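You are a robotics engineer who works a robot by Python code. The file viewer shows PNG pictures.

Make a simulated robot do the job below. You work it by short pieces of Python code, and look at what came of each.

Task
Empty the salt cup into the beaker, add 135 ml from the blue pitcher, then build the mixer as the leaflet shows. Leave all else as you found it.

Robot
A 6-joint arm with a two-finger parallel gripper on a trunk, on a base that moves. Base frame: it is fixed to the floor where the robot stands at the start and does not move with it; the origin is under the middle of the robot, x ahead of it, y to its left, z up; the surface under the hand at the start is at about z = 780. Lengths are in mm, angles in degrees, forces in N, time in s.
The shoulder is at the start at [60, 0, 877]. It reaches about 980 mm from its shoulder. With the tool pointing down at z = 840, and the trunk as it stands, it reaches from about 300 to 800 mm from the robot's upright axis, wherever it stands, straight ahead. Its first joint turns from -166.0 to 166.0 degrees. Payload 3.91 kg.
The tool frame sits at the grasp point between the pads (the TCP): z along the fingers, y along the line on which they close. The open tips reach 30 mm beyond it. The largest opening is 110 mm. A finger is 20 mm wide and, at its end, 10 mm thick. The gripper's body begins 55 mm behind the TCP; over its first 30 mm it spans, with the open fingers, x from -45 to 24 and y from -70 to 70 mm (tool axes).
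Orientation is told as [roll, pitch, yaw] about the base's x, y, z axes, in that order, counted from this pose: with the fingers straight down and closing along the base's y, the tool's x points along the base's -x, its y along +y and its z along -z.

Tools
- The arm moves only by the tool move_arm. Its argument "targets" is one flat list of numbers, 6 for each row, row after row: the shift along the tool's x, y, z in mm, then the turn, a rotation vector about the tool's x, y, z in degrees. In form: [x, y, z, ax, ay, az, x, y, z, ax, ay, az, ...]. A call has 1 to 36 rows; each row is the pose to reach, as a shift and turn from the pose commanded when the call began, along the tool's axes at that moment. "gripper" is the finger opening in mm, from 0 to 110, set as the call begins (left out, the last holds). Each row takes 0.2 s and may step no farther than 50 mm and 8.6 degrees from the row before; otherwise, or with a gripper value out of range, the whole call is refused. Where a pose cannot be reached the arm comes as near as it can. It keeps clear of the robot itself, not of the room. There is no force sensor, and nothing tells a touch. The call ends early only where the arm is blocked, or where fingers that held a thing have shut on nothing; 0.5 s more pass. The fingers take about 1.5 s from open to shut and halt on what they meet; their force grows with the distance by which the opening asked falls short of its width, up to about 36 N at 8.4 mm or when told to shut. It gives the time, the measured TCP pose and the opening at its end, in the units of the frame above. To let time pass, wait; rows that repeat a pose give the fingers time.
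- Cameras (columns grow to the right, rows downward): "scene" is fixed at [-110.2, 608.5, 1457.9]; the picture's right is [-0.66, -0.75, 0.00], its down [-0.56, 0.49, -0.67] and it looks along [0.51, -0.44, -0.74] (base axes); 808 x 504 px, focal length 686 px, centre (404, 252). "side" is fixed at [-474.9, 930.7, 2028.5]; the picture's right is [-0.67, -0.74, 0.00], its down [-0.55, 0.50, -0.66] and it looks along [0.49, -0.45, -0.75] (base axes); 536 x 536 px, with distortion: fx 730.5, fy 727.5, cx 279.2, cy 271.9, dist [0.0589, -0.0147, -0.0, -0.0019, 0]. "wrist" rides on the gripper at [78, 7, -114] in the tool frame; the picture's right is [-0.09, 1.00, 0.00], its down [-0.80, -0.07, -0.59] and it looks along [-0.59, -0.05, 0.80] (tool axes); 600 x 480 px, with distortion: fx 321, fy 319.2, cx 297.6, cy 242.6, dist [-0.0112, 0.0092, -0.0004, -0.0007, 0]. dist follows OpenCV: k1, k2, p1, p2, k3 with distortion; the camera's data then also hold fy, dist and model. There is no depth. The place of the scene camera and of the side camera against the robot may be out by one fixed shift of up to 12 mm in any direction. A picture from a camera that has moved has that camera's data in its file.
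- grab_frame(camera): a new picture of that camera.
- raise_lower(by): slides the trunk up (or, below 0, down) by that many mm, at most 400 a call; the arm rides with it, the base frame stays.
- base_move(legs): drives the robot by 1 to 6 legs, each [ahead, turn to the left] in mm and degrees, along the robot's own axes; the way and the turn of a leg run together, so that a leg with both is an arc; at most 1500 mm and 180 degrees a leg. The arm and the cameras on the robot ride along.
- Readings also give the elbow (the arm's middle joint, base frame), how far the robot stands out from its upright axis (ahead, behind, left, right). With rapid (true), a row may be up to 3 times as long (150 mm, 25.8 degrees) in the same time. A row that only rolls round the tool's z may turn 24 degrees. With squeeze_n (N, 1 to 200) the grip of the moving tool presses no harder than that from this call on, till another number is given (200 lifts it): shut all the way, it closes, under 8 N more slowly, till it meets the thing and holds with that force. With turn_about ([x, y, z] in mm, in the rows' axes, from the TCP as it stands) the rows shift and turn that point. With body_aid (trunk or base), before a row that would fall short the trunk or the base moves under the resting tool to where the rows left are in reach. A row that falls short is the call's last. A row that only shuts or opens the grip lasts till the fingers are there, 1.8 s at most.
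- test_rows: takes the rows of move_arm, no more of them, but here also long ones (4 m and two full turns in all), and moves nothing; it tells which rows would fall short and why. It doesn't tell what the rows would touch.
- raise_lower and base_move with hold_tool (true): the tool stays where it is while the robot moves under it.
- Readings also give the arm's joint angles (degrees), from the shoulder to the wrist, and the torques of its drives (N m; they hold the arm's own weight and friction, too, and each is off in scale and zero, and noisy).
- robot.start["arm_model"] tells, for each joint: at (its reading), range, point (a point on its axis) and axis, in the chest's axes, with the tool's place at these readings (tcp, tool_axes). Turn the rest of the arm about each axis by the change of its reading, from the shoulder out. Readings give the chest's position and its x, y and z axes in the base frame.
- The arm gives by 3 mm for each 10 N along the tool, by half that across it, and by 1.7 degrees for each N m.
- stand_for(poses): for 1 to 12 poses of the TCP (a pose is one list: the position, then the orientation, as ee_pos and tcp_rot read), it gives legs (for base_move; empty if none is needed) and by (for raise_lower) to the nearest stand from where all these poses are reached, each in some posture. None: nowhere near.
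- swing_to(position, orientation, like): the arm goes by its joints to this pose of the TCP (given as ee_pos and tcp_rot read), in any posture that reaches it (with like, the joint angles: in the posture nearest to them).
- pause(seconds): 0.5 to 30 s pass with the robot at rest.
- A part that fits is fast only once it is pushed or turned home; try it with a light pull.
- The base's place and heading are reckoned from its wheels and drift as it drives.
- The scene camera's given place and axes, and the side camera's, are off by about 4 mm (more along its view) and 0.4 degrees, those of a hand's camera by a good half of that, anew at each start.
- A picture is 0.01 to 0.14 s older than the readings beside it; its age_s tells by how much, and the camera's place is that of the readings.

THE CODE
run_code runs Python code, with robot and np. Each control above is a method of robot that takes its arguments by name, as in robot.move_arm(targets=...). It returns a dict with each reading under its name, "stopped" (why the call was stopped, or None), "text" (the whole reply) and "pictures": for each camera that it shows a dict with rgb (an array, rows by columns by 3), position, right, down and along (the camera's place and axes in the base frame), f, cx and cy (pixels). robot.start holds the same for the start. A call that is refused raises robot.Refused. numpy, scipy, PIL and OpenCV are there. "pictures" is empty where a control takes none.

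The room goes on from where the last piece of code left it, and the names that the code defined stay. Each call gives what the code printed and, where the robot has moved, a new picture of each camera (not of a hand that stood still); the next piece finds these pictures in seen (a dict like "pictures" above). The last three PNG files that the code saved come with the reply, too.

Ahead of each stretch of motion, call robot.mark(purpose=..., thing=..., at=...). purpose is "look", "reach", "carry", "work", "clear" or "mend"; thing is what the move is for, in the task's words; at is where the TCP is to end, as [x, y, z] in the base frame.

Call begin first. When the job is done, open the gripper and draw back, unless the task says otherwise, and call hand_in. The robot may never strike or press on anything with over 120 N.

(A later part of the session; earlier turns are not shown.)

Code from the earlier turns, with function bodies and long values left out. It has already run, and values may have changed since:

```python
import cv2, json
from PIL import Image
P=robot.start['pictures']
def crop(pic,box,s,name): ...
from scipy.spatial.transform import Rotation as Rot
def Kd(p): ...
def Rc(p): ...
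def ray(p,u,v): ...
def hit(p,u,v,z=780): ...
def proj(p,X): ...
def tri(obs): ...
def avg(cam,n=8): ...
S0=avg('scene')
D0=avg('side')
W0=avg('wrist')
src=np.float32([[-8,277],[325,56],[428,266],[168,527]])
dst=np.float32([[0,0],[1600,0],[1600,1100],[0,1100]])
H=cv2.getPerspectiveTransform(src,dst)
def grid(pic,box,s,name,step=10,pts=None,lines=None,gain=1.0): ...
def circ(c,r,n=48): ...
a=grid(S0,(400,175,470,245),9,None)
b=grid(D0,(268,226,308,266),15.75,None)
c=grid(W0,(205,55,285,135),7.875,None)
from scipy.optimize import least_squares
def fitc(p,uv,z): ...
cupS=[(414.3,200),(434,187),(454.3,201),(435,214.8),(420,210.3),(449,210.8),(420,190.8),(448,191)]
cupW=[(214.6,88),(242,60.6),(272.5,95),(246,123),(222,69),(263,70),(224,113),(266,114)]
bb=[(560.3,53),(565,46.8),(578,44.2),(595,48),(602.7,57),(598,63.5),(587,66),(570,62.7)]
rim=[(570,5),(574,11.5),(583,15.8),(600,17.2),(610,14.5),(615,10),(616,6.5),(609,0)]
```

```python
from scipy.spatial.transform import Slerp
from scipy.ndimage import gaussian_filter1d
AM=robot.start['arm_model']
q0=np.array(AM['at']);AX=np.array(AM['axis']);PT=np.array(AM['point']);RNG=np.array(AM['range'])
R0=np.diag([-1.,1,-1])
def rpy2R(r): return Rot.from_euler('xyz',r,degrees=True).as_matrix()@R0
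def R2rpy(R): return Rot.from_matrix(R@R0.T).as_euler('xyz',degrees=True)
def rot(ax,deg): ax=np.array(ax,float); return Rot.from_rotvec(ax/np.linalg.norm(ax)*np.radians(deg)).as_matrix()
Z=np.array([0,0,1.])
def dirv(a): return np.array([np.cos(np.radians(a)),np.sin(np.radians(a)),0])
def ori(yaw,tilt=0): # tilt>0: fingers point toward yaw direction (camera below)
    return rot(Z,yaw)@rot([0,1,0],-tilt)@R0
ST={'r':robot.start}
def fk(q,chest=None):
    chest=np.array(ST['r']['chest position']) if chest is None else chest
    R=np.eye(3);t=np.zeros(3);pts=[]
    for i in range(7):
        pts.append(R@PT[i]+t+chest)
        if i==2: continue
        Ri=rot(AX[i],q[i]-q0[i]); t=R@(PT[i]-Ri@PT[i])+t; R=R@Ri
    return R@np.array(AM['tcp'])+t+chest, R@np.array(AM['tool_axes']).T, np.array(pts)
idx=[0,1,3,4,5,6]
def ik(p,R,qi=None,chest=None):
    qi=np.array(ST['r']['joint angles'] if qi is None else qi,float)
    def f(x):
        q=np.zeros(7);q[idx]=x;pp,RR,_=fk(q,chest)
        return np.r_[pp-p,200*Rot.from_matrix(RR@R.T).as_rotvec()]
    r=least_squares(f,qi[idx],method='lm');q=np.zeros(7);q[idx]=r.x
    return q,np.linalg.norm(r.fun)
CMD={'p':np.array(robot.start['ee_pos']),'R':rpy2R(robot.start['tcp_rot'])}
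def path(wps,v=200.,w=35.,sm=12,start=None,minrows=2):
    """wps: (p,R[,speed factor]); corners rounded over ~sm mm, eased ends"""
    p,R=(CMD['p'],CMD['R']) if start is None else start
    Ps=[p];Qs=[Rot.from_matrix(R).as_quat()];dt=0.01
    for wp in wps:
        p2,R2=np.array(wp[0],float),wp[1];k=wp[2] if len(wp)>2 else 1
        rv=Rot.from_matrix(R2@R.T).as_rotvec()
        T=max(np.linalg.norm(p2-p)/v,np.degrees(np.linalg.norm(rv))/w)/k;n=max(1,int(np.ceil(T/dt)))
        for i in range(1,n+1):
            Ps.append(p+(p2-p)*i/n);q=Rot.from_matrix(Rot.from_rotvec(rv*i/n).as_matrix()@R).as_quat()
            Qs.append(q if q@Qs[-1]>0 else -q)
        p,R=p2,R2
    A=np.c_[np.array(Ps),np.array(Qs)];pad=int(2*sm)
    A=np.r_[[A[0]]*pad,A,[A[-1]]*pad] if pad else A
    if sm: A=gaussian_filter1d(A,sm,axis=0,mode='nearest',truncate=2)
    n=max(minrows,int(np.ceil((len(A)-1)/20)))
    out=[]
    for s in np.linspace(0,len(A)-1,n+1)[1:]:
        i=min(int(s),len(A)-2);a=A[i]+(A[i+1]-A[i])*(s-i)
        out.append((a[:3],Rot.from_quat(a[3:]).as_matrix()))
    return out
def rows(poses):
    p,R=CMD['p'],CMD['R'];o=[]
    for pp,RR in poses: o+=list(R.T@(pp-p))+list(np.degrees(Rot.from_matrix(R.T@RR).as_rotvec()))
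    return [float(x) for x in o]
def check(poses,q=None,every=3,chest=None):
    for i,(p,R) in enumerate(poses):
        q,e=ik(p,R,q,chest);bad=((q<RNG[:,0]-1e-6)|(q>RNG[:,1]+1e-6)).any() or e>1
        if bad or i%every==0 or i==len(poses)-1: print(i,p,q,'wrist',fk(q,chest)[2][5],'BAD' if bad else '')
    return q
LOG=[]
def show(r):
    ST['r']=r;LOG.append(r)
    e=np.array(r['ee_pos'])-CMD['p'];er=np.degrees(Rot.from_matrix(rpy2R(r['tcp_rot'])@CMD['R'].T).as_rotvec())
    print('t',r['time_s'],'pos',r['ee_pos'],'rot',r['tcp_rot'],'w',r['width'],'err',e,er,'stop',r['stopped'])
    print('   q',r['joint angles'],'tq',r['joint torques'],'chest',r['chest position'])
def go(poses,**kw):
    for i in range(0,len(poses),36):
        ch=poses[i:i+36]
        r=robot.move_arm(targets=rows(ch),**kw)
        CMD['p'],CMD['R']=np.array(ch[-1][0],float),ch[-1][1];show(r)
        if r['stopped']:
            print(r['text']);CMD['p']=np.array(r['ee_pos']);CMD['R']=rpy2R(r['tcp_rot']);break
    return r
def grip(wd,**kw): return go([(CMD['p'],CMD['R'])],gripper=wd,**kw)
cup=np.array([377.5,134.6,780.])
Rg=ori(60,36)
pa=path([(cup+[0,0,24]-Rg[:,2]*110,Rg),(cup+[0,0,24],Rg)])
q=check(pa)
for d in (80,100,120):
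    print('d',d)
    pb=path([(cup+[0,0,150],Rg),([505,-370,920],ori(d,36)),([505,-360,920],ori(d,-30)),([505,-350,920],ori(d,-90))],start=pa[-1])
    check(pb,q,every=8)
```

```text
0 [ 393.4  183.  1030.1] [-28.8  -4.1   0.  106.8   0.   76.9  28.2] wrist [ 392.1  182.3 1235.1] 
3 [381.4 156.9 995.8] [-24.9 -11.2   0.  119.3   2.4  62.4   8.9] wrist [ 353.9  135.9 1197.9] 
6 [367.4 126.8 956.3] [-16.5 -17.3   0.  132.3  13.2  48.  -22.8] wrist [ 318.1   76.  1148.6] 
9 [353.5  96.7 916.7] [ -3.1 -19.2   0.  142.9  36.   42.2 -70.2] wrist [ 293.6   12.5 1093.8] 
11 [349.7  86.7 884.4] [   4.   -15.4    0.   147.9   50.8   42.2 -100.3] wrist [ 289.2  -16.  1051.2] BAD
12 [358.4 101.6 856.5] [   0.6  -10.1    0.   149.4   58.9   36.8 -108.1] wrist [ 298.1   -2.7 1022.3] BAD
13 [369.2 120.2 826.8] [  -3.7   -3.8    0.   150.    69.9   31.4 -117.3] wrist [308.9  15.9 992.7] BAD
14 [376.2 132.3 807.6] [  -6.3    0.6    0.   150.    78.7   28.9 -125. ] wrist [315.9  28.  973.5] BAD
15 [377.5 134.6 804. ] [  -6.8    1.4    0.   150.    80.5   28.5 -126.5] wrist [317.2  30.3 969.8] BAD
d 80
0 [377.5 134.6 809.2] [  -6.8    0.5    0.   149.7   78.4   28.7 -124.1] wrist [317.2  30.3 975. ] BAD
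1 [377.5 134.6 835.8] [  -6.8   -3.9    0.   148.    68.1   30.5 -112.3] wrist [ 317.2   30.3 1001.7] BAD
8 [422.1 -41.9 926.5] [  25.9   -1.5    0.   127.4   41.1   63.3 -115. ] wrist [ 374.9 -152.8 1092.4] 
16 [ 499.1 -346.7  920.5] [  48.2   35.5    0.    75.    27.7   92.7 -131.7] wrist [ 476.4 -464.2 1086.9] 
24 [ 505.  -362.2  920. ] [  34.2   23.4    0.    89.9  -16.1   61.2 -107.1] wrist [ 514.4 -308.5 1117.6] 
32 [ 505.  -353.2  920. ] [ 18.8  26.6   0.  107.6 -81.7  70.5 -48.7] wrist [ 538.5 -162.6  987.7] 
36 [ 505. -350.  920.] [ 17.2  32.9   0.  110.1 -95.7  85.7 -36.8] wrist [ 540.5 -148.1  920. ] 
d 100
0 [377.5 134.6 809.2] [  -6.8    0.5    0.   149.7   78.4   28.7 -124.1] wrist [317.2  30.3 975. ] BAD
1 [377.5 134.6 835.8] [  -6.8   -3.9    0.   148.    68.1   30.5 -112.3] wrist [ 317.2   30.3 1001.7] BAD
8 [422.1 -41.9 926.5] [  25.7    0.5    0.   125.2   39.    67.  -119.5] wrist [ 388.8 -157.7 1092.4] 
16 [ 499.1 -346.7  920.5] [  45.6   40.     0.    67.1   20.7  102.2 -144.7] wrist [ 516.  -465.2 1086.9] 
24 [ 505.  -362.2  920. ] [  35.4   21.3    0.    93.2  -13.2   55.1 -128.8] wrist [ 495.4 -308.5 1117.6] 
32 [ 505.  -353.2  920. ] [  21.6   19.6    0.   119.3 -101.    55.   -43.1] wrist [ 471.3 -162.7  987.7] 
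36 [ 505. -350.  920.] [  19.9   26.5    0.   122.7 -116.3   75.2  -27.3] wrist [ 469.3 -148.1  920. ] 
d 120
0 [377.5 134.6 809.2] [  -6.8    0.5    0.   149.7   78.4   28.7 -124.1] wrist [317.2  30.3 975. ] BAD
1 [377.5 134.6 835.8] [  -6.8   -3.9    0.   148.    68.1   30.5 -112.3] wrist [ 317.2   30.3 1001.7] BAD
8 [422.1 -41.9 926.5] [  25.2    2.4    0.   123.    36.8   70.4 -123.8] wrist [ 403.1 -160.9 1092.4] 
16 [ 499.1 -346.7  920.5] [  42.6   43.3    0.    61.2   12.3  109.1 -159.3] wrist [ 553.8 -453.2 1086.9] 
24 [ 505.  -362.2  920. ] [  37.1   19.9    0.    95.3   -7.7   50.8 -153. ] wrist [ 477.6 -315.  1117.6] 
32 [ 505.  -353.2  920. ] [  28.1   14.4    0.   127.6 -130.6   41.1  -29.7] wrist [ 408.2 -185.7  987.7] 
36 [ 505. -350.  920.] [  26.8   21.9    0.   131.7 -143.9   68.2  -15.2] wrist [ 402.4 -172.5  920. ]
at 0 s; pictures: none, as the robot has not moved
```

```python
Rg=ori(78,36)
Cc=cup+[0,0,38]
pa=path([(Cc-Rg[:,2]*95,Rg)])
q=check(pa+path([(Cc-Rg[:,2]*3,Rg)],start=pa[-1]))
robot.mark(purpose='reach',thing='salt cup',at=list(Cc-Rg[:,2]*3))
r=go(pa,gripper=80)
```

```text
0 [ 393.7  183.2 1030.3] [-28.8  -4.1   0.  106.7   0.1  77.   28. ] wrist [ 392.6  182.4 1235.3] 
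3 [ 387.8  161.2 1001.5] [-24.4  -9.4   0.  116.7   3.7  64.8   6.5] wrist [ 367.2  139.  1204.3] 
6 [381.1 136.3 968.7] [-16.5 -13.5   0.  126.8  13.9  53.9 -25.3] wrist [ 346.7   84.7 1164.2] 
9 [374.3 111.3 935.9] [ -6.  -14.    0.  134.5  30.   49.8 -65.4] wrist [ 337.1   28.7 1119.9] 
12 [367.6  86.5 903.4] [   5.1   -9.9    0.   139.2   43.5   53.4 -105.5] wrist [ 338.6  -24.7 1073.1] 
15 [366.4  82.6 891.2] [   7.2   -7.7    0.   140.1   46.1   54.3 -115.2] wrist [ 341.3  -35.3 1057.1] 
18 [376.6 130.3 824.1] [  -2.5    2.2    0.   143.9   59.9   41.1 -124.8] wrist [351.4  12.4 989.9] 
19 [377.1 132.9 820.4] [  -3.     2.8    0.   144.    60.9   40.5 -125.5] wrist [352.   15.  986.3] 
t 3.5 pos [366.0, 80.3, 895.3] rot [0.3, -36.0, 77.9] w 80.0 err [0.1 0.3 0.4] [0.1 0.2 0.1] stop None
   q [7.7, -7.9, 0.0, 139.5, 45.6, 55.3, -114.8] tq [-0.79, -5.65, 0.19, -7.69, 0.38, 0.29, 0.02] chest [1.1, -0.1, 877.4]
at 4 s; pictures: scene, wrist, side
```

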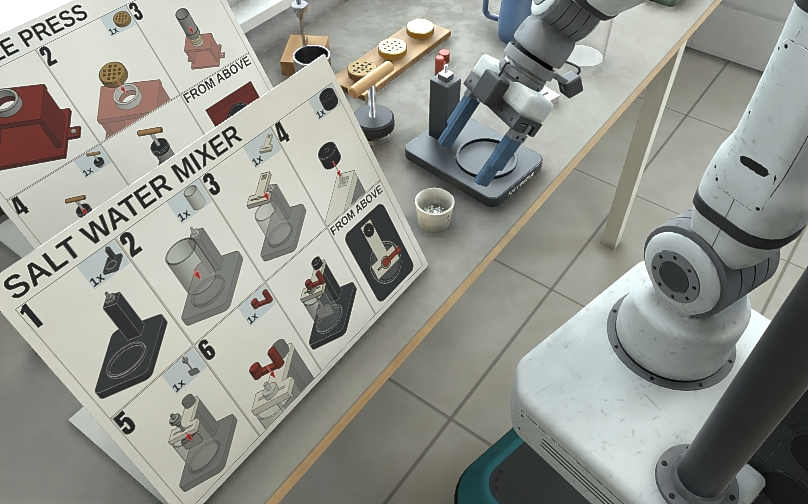

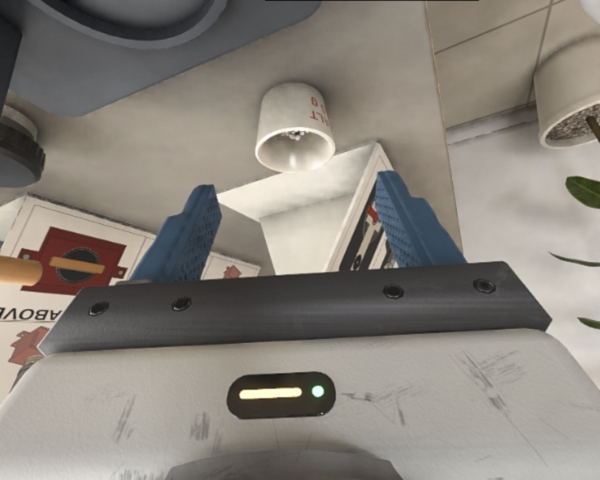

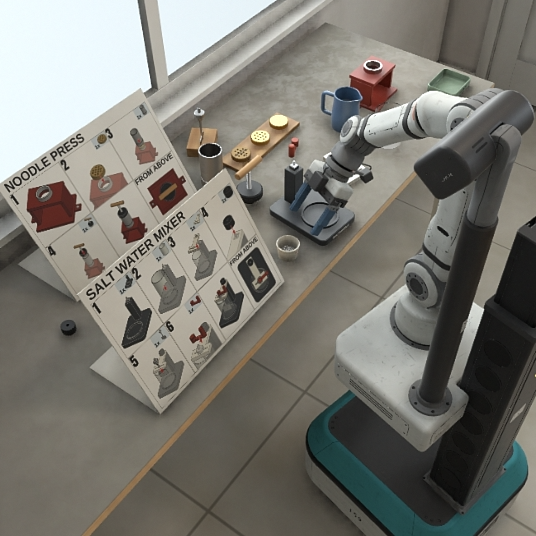

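```python
S1=avg('scene');D1=avg('side');W1=avg('wrist')
grid(W1,(180,70,440,220),6,'a.png')
grid(D1,(270,50,410,170),10,'b.png')
grid(S1,(400,30,560,210),7,'c.png')
```

```text
at 4 s; pictures: a.png, b.png, c.png
```

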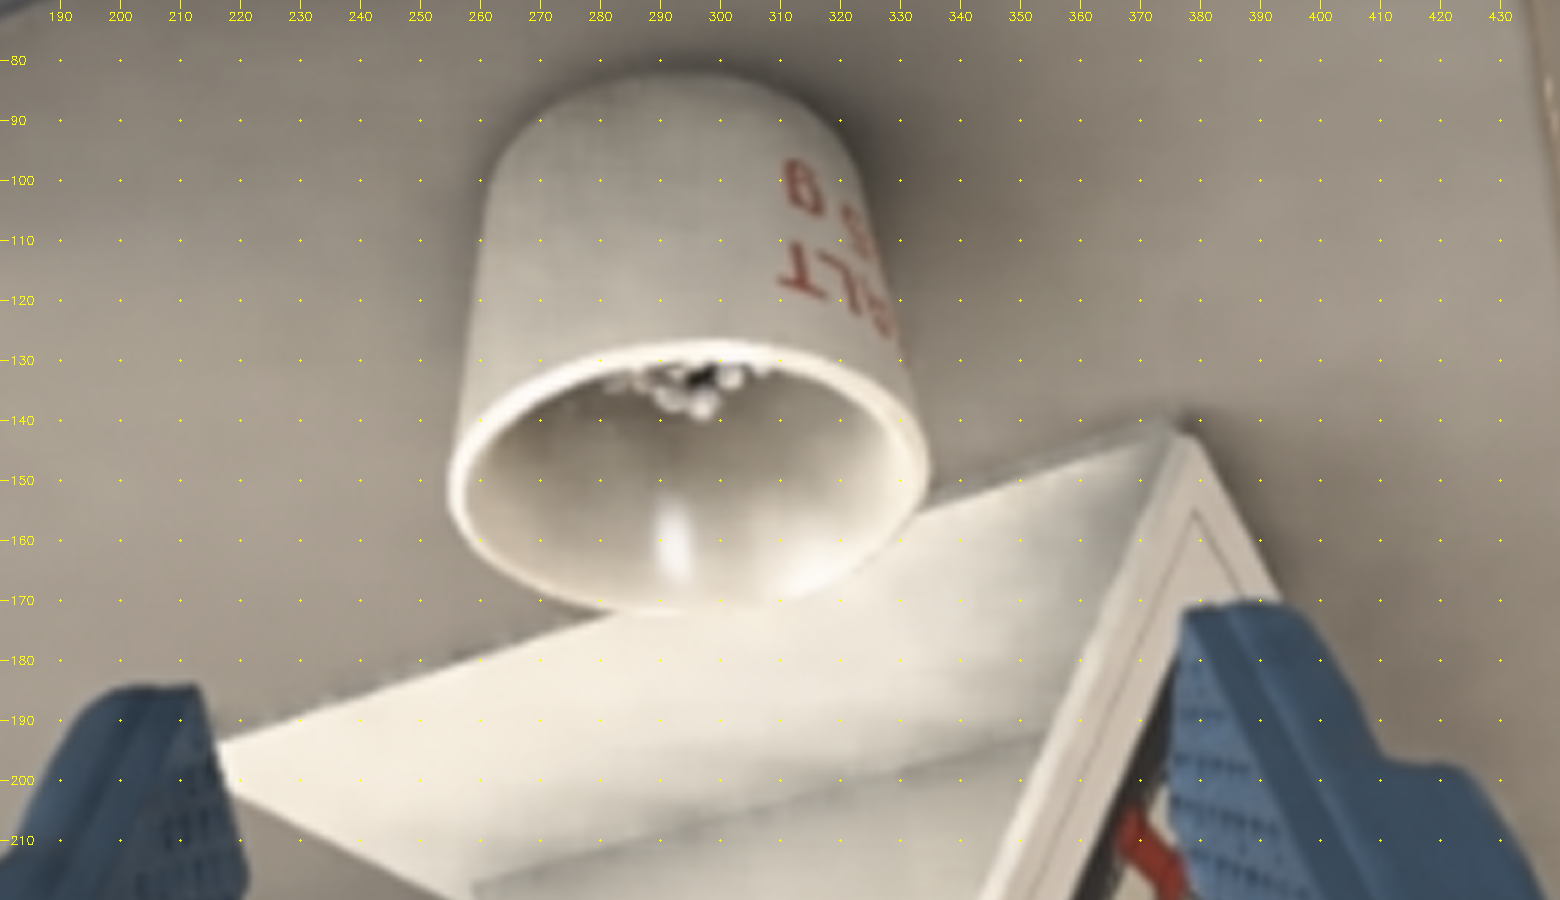

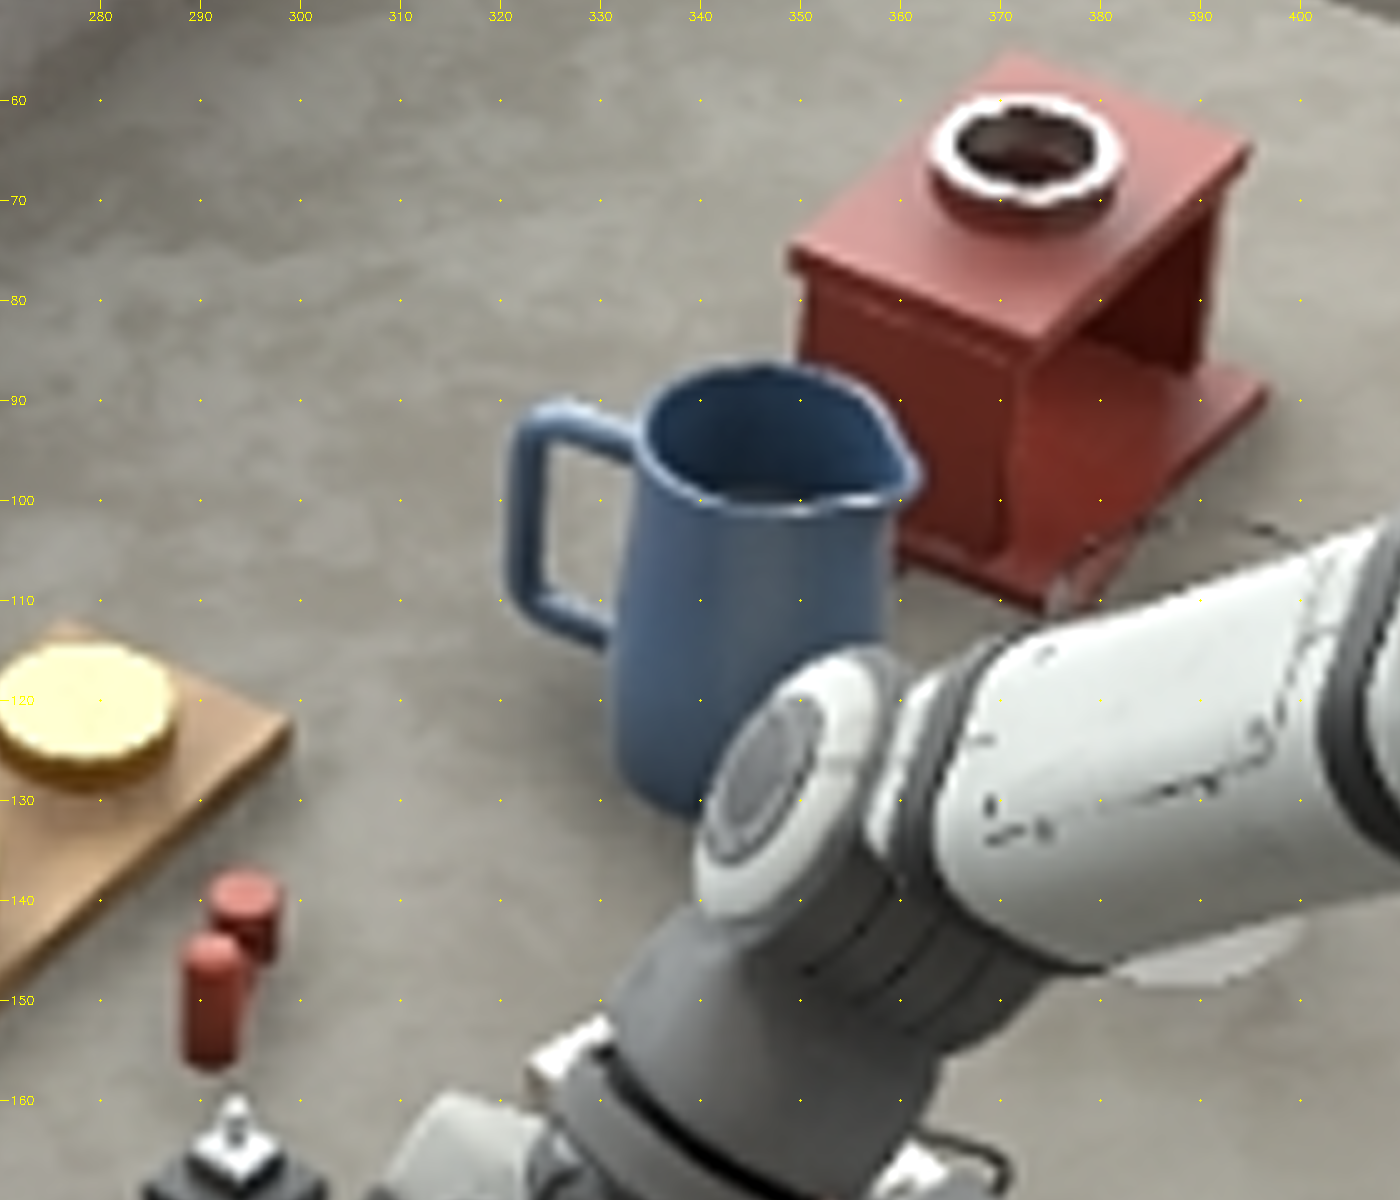

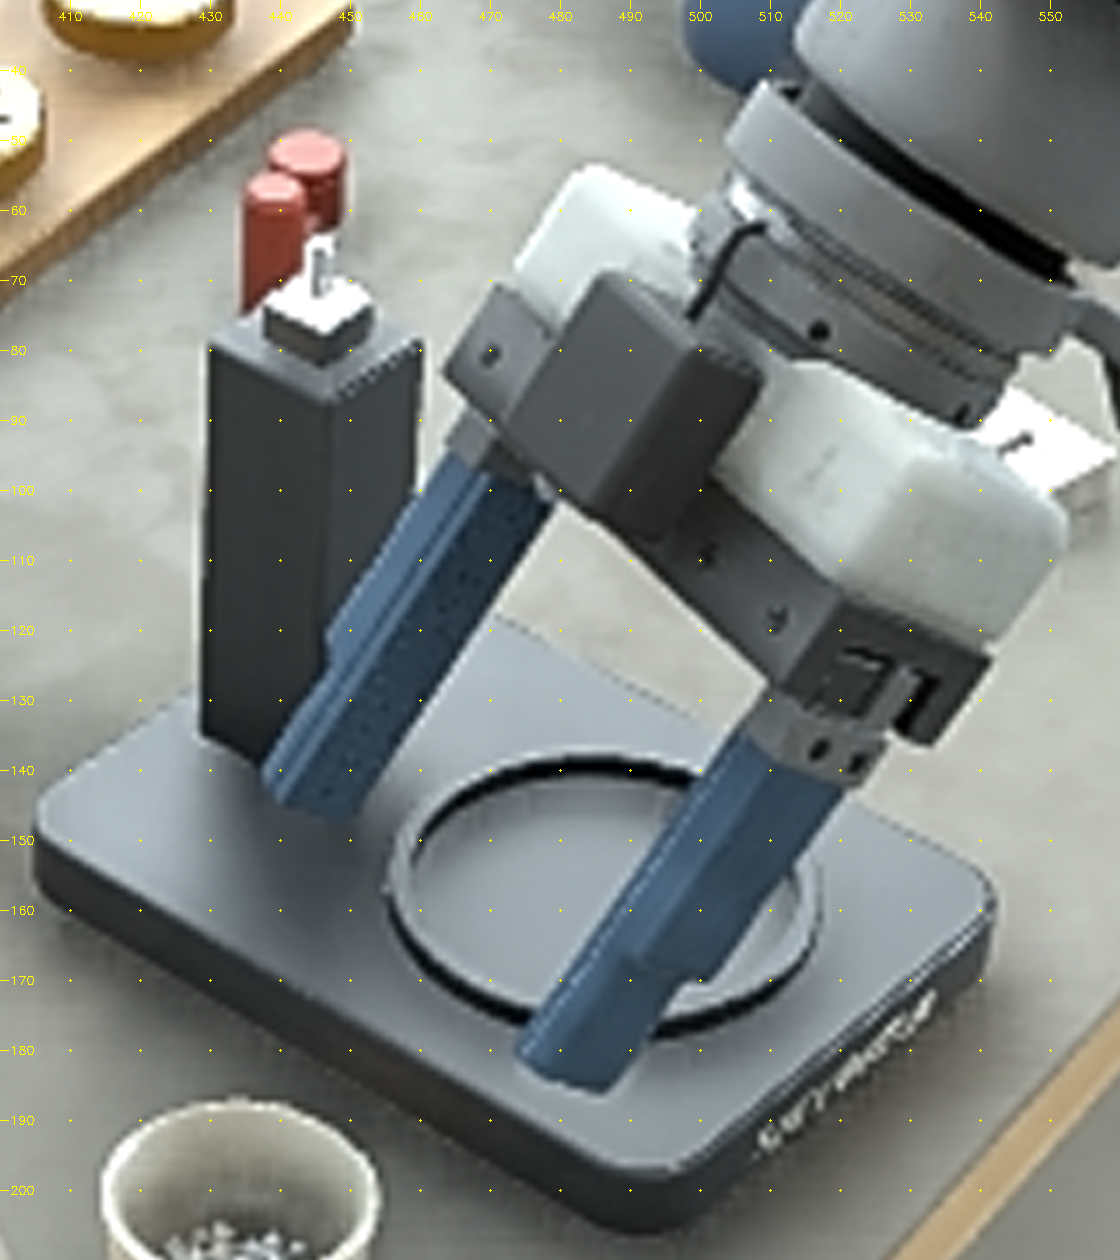

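```python
def pose(r=None):
    r=ST['r'] if r is None else r
    return np.array(r['ee_pos']),rpy2R(r['tcp_rot'])
W0['pose']=pose(robot.start);W1['pose']=pose()
for W in (W0,W1):
    p,R=W['pose'];print(R.T@(W['position']-p)); print(np.round(Rc(W)@R,4).tolist())
p,R=pose()
for x in (10,-10):
  for s in(-1,1): print(x,s,proj(W1,p+R@[x,40*s,30]),proj(S1,p+R@[x,40*s,30]))
cupW1=[(254.5,151),(260,139),(275,130),(297,126.5),(318,130),(331,139),(335,148),(282,171.7),(265,165.5),(257,158)]
for z in (816,818,820,822,824): print(z,fitc(W1,cupW1,z),fitc(W0,cupW,z))
print(fitc(W1,[(262,99),(268,89.5),(280,83.7),(294,82),(308,85),(319,93)],780))
pr=[(333.2,94),(336,89),(346,86),(355,88.5),(337,99),(342,101.2),(349,101.8)]
for z in(890,900,910,920): print(z,fitc(D1,pr,z),hit(D1,362,97.5,z),hit(D1,322,91,z))
print(fitc(S0,[(498.5,37),(503,42),(510,44.7),(519,45.6),(528,44),(534,40.5)],780))
for z in(890,900,910): print(hit(D1,374,83.5,z),hit(D1,349,74.5,z),hit(D1,395,64.5,z),hit(D1,371,55,z))
print(hit(D1,379,113,780),hit(D1,396.5,90.5,780))
```

```text
[  76.4    6.  -113.1]
[[-0.0878, 0.9961, -0.0008], [-0.8009, -0.071, -0.5945], [-0.5923, -0.0516, 0.8041]]
[  78.5    4.1 -112.6]
[[-0.0891, 0.996, 0.0029], [-0.8003, -0.0699, -0.5955], [-0.5929, -0.0554, 0.8034]]
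10 -1 [221.5 187.9] [445.4 144. ]
10 1 [386.1 174.7] [477.9 178.1]
-10 -1 [230.2 221.8] [435.5 140.8]
-10 1 [383.2 210.5] [467.9 175.3]
816 (array([383.2, 136.5,  26.8]), np.float64(0.34)) (array([379.2, 133.9,  27.5]), np.float64(0.38))
818 (array([382.4, 133.5,  26.4]), np.float64(0.33)) (array([378.8, 134.2,  27.3]), np.float64(0.38))
820 (array([381.6, 130.6,  26. ]), np.float64(0.33)) (array([378.5, 134.6,  27.1]), np.float64(0.38))
822 (array([380.9, 127.7,  25.6]), np.float64(0.32)) (array([378.1, 134.9,  27. ]), np.float64(0.37))
824 (array([380.1, 124.7,  25.1]), np.float64(0.32)) (array([377.7, 135.2,  26.8]), np.float64(0.37))
(array([382.8, 133.6,  21.5]), np.float64(0.38))
890 (array([ 619.5, -302.9,   35. ]), np.float64(0.91)) [ 580.7 -321.5  890. ] [ 672.4 -264.2  890. ]
900 (array([ 609.8, -292.1,   34.7]), np.float64(0.9)) [ 571.4 -310.5  900. ] [ 662.4 -253.7  900. ]
910 (array([ 600.2, -281.2,   34.4]), np.float64(0.89)) [ 562.1 -299.5  910. ] [ 652.3 -243.2  910. ]
920 (array([ 590.6, -270.4,   34.1]), np.float64(0.88)) [ 552.9 -288.5  920. ] [ 642.2 -232.7  920. ]
(array([ 625.4, -313.8,   34.6]), np.float64(0.49))
[ 602.9 -391.4  890. ] [ 677.7 -372.3  890. ] [ 625.6 -500.6  890. ] [ 702.9 -486.5  890. ]
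[ 593.4 -379.8  900. ] [ 667.6 -360.8  900. ] [ 616.  -488.1  900. ] [ 692.6 -474.   900. ]
[ 583.9 -368.2  910. ] [ 657.4 -349.4  910. ] [ 606.3 -475.5  910. ] [ 682.2 -461.6  910. ]
[ 599.3 -424.2  780. ] [ 638.7 -541.5  780. ]
at 4 s; pictures: none, as the robot has not moved
```

```python
cup=np.array([378.6,136,780.]);Gc=cup+[0,0,36]-Rg[:,2]*2
r=go(path([(Gc,Rg)],v=130))
r=grip(0,squeeze_n=20)
```

```text
t 5.3 pos [379.7, 133.6, 817.0] rot [0.2, -36.0, 77.8] w 80.0 err [ 1.3 -1.3 -0.6] [ 0.   0.2 -0.1] stop None
   q [-3.2, 3.6, 0.0, 143.6, 61.3, 40.3, -125.8] tq [0.08, -8.52, 0.23, -6.06, 0.32, 0.42, 0.02] chest [1.1, -0.0, 877.4]
t 7.4 pos [379.5, 133.4, 816.7] rot [0.3, -36.0, 77.8] w 52.9 err [ 1.1 -1.5 -0.9] [ 0.1  0.2 -0. ] stop None
   q [-3.1, 3.7, 0.0, 143.6, 61.3, 40.3, -125.8] tq [-0.14, -8.67, 0.17, -5.97, 0.35, 0.37, -0.02] chest [1.1, -0.1, 877.4]
at 7 s; pictures: scene, wrist, side
```

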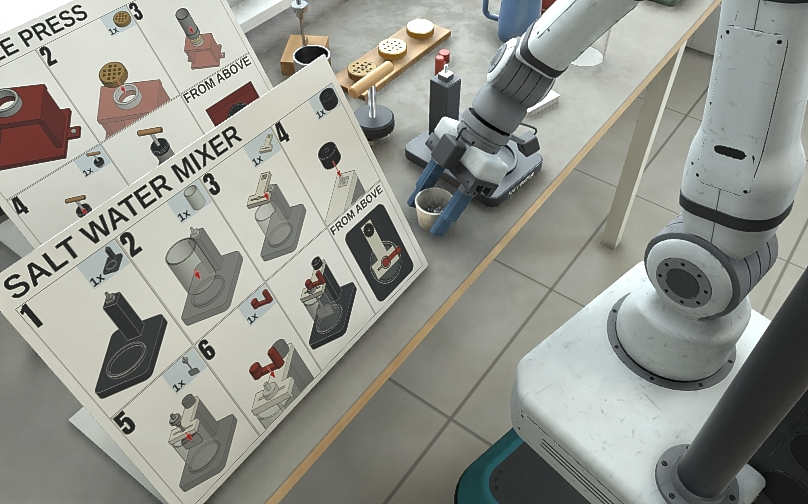

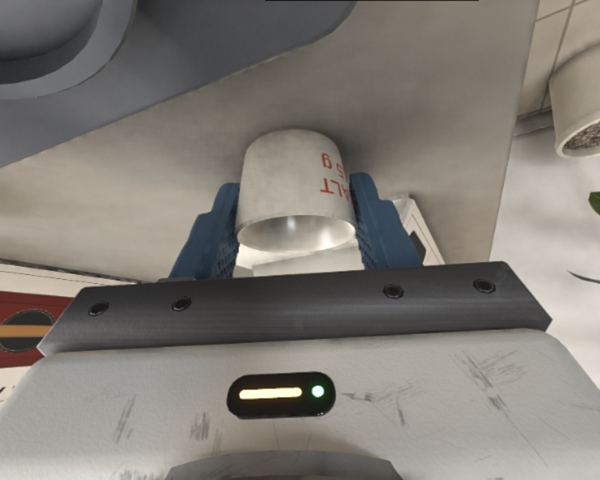

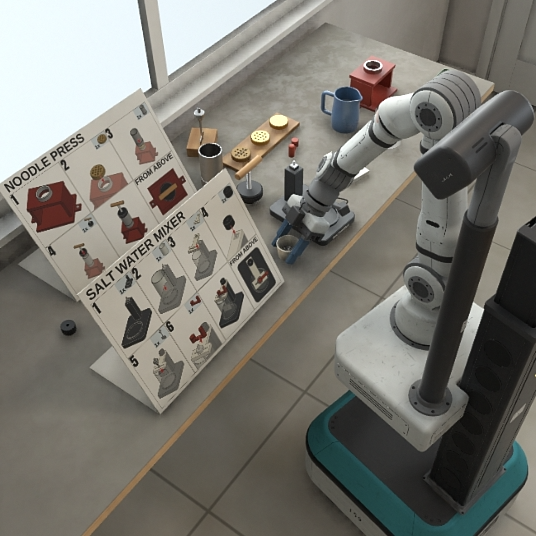

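```python
def wrist(n=6):
    W=avg('wrist',n);W['pose']=pose();W['cmd']=(CMD['p'].copy(),CMD['R'].copy());W['width']=ST['r']['width'];return W
W2=wrist();D2=avg('side');S2=avg('scene')
bk=np.array([507,-350,780.])
Rp=ori(95,36)
tgt=bk+[0,0,160]-dirv(95)*28
pa=path([(Gc+[0,0,60],Rg),([395,20,955],ori(82,36)),(tgt,Rp)],v=170,sm=18)
check(pa,every=6)
robot.mark(purpose='carry',thing='salt cup',at=list(tgt))
r=go(pa)
```

```text
0 [378.4 134.9 819.8] [  -3.4    3.1    0.   143.9   61.2   40.3 -125.5] wrist [353.2  17.  985.6] 
6 [392.   42.7 938.3] [  13.7   -6.3    0.   130.3   39.9   65.8 -115. ] wrist [ 373.5  -76.4 1104.2] 
12 [ 442.9 -146.4  948.7] [  35.3   11.9    0.   107.2   29.8   83.4 -132.3] wrist [ 437.4 -266.8 1114.6] 
18 [ 498.3 -339.2  941.5] [  45.9   37.5    0.    68.4   22.9  102.1 -140.4] wrist [ 506.1 -459.4 1107.3] 
21 [ 509.4 -377.9  940. ] [  47.3   44.3    0.    56.4   22.2  107.9 -140.9] wrist [ 519.8 -497.9 1105.8] 
t 12.2 pos [508.3, -379.5, 939.0] rot [0.0, -36.3, 95.0] w 52.9 err [-1.1 -1.6 -1. ] [ 0.3  0.  -0. ] stop None
   q [47.4, 44.6, 0.0, 55.8, 22.4, 108.3, -140.7] tq [-0.23, -23.74, 0.26, -7.97, 0.47, 0.5, 0.01] chest [1.1, -0.2, 877.4]
at 12 s; pictures: scene, wrist, side
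```

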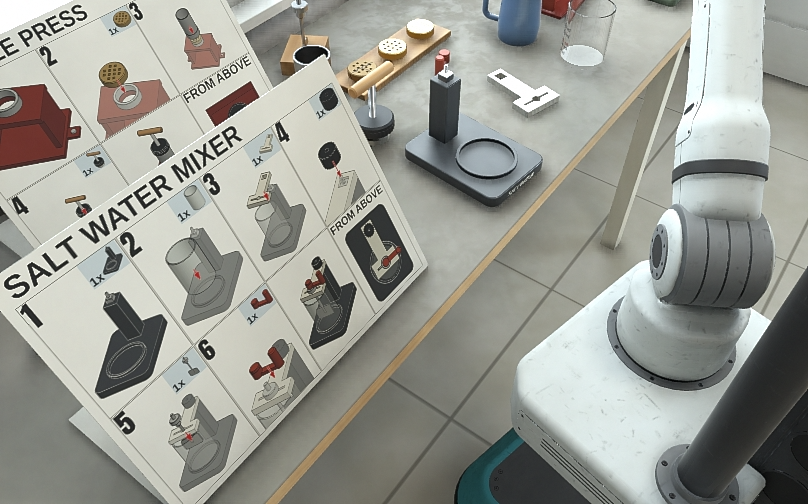

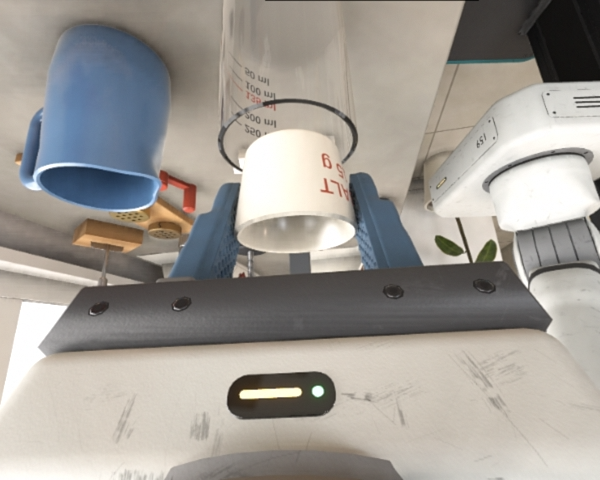

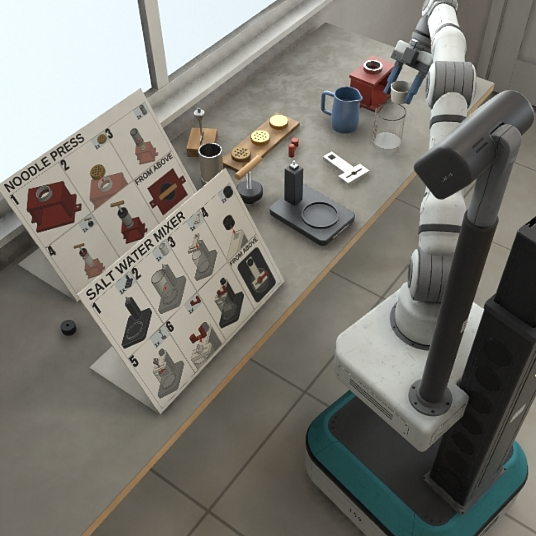

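```python
W3=wrist(10);D3=avg('side',12);S3=avg('scene',12)
HE={'t':np.array([78,8.5,-113.5]),'R':Rc(W0)@W0['pose'][1]}
def fix(W):
    p,R=W['pose'];W['position']=p+R@HE['t'];M=HE['R']@R.T;W['right'],W['down'],W['along']=M;return W
for W in (W0,W1,W2,W3):
    W['raw']={k:np.array(W[k]) for k in('position','right','down','along')}
    p,R=W['pose'];print(R.T@(W['position']-p),np.round(Rc(W)@R,4).tolist())
    fix(W)
grid(W3,(200,0,380,260),6,'a.png')
grid(W3,(0,10,220,290),5,'b.png')
grid(D3,(310,30,450,160),9,'c.png')
```

```text
[  76.4    6.  -113.1] [[-0.0878, 0.9961, -0.0008], [-0.8009, -0.071, -0.5945], [-0.5923, -0.0516, 0.8041]]
[  78.5    4.1 -112.6] [[-0.0891, 0.996, 0.0029], [-0.8003, -0.0699, -0.5955], [-0.5929, -0.0554, 0.8034]]
[  77.8    6.4 -113.3] [[-0.0884, 0.9961, 0.0016], [-0.801, -0.0702, -0.5945], [-0.5921, -0.0539, 0.8041]]
[  76.9    6.2 -114.9] [[-0.0884, 0.9961, 0.0012], [-0.8019, -0.0705, -0.5933], [-0.5909, -0.0534, 0.8049]]
at 12 s; pictures: a.png, b.png, c.png
```

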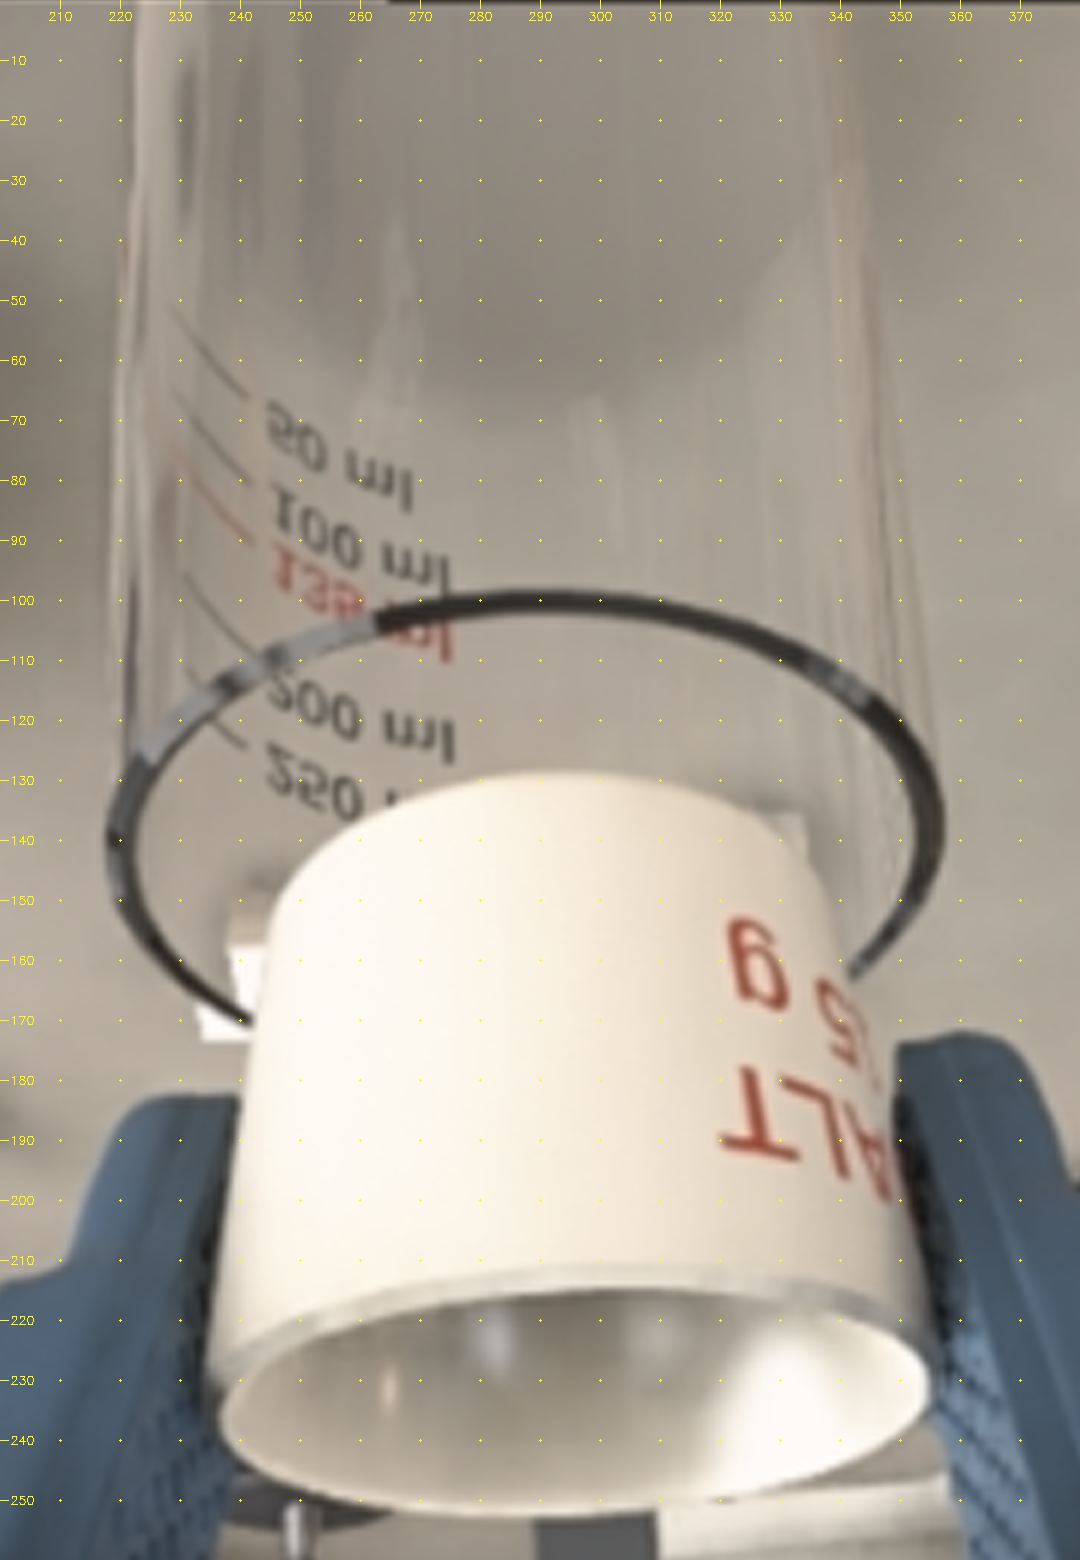

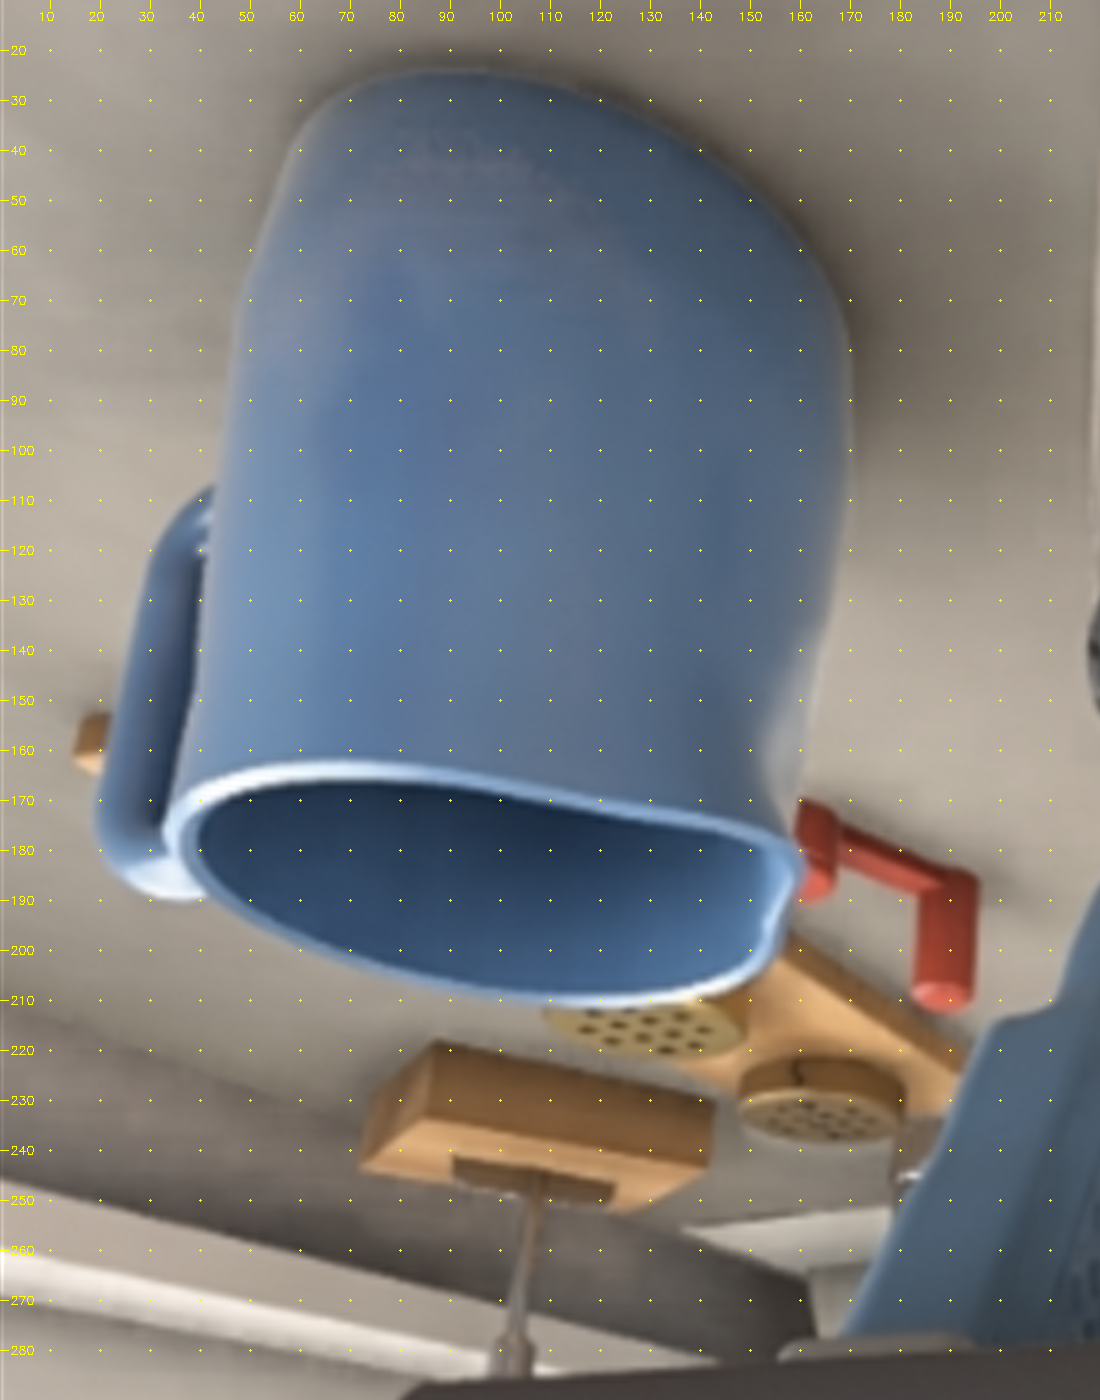

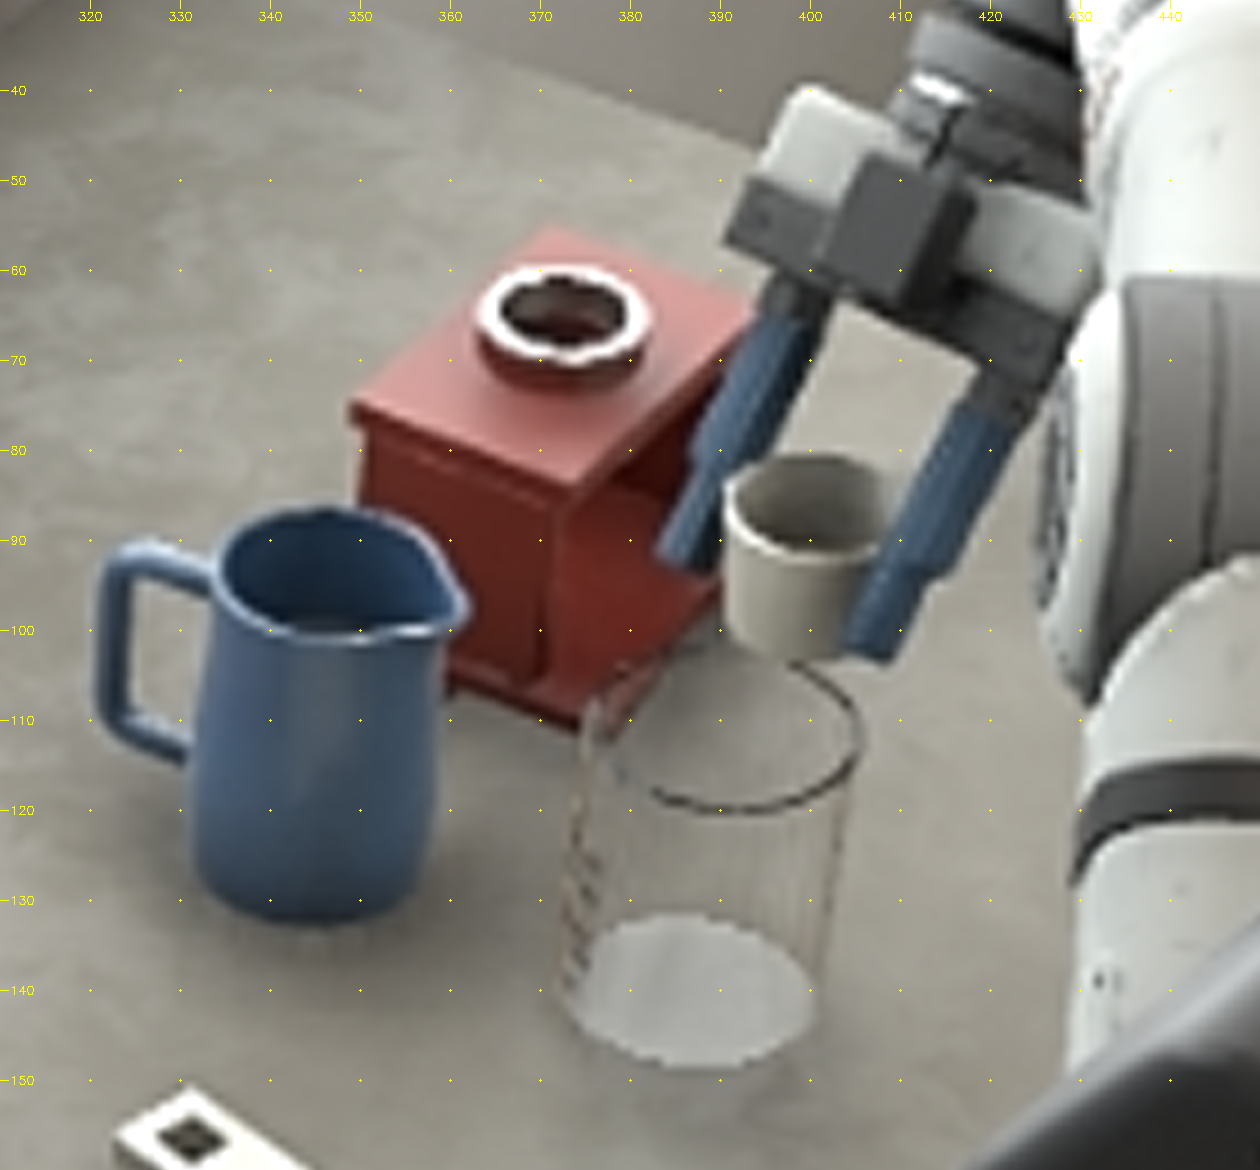

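```python
rimW=[(217.5,141),(221.5,126),(238,111),(262.5,101.7),(290,98),(315,101),(335,108.5),(347,116.5),(355,127),(357.5,139),(353,152),(343,163),(221,155),(232,166)]
rimWi=[(222.5,141),(226.5,127.5),(263.5,105.3),(290,102),(315,105),(344,118.5),(352.2,139),(348,152),(226,156)]
rimD=[(405.7,112),(403,117.3),(392,120.6),(382,118.4),(403,106.5),(398,103.4),(375.5,110)]
for z in(872,876,880,884): print(z,fitc(W3,rimW,z),fitc(W3,rimWi,z)[0][2].round(1),fitc(S0,rim,z),fitc(D3,rimD,z))
prW=[(33,176),(40,167),(55,162.7),(72,162),(38,187),(50,196.5),(70,205),(95,210.5),(120,212),(142,209),(153,204)]
for z in(876,880,884,888,892): print(z,fitc(W3,prW,z),hit(W3,160.5,183,z),fitc(D1,pr,z)[0],hit(D1,362,97.7,z))
print(fitc(W3,[(66,30.5),(78,25),(92,23.5),(110,26.5),(130,35),(150,50),(163,65)],781))
```

```text
872 (array([ 508.3, -342.7,   41.2]), np.float64(0.32)) 38.5 (array([ 505.6, -357.7,   38.7]), np.float64(1.34)) (array([ 505.3, -352.7,   40. ]), np.float64(0.79))
876 (array([ 508.4, -348.7,   39.8]), np.float64(0.31)) 37.1 (array([ 501.4, -351.1,   38.5]), np.float64(1.33)) (array([ 501.9, -348.2,   39.8]), np.float64(0.79))
880 (array([ 508.5, -354.6,   38.3]), np.float64(0.29)) 35.7 (array([ 497.2, -344.5,   38.2]), np.float64(1.32)) (array([ 498.5, -343.8,   39.7]), np.float64(0.78))
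884 (array([ 508.6, -360.6,   36.8]), np.float64(0.28)) 34.4 (array([ 493. , -337.9,   37.9]), np.float64(1.31)) (array([ 495.1, -339.4,   39.6]), np.float64(0.78))
876 (array([ 641.2, -304.4,   37.2]), np.float64(1.38)) [ 595.3 -312.9  876. ] [ 632.9 -318.1   35.5] [ 593.  -336.2  876. ]
880 (array([ 636.4, -312. ,   35.8]), np.float64(1.33)) [ 592.1 -320.1  880. ] [ 629.1 -313.7   35.4] [ 589.3 -331.9  880. ]
884 (array([ 631.6, -319.6,   34.4]), np.float64(1.28)) [ 589.  -327.4  884. ] [ 625.2 -309.4   35.2] [ 585.6 -327.5  884. ]
888 (array([ 626.8, -327.2,   33. ]), np.float64(1.23)) [ 585.9 -334.7  888. ] [ 621.4 -305.1   35.1] [ 581.9 -323.1  888. ]
892 (array([ 622. , -334.8,   31.7]), np.float64(1.18)) [ 582.8 -342.   892. ] [ 617.5 -300.7   35. ] [ 578.2 -318.7  892. ]
(array([ 632.8, -318.3,   34.7]), np.float64(0.58))
at 12 s; pictures: none, as the robot has not moved
```

```python
bk=np.array([508.4,-350,780.]);dd=dirv(95)
def cup_pose(th):
    t=np.radians(th)
    lip=bk+[0,0,97+13+1.3*max(0,38*np.cos(t)-5*np.sin(t))]-dd*8*min(1,th/60)
    return lip-28*(dd*np.cos(t)-Z*np.sin(t)),ori(95,36-th)
pa=path([(*cup_pose(th),1 if th<=70 else 0.55) for th in range(10,131,10)],w=36)
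check(pa,every=5)
robot.mark(purpose='work',thing='salt cup',at=list(pa[-1][0]))
r=go(pa)
```

```text
0 [ 509.6 -378.   940.2] [  47.2   43.9    0.    56.8   21.6  107.1 -140.9] wrist [ 519.7 -495.4 1107.9] 
5 [ 510.8 -377.6  942.8] [  40.6   28.9    0.    76.4    1.8   76.4 -136.1] wrist [ 511.5 -386.4 1147.6] 
10 [ 510.  -368.3  928.2] [  30.6   19.1    0.    99.2  -35.8   47.7 -104.3] wrist [ 500.4 -259.6 1101.7] 
15 [ 509.2 -358.7  918.3] [ 24.4  18.6   0.  110.  -71.4  46.8 -69. ] wrist [ 494.9 -196.7 1043.1] 
20 [ 508.4 -349.5  916.6] [ 19.9  22.    0.  116.7 -96.2  60.1 -43.6] wrist [ 491.3 -155.6  980.8] 
25 [ 507.6 -341.3  912.3] [  17.7   29.3    0.   120.  -110.3   79.5  -28.6] wrist [ 489.7 -137.1  908.9] 
27 [ 507.5 -340.   911.4] [  17.6   30.7    0.   120.2 -111.9   82.8  -26.9] wrist [ 489.6 -136.3  897.1] 
t 18.1 pos [509.0, -341.0, 909.9] rot [178.3, 86.0, -86.4] w 52.9 err [ 1.5 -1.  -1.5] [-0.   0.1  0.3] stop None
   q [17.7, 30.9, 0.0, 119.9, -112.2, 82.7, -27.0] tq [-0.26, -16.58, 0.27, -6.25, -0.63, 1.07, -0.04] chest [1.2, -0.2, 877.4]
at 18 s; pictures: scene, wrist, side
```

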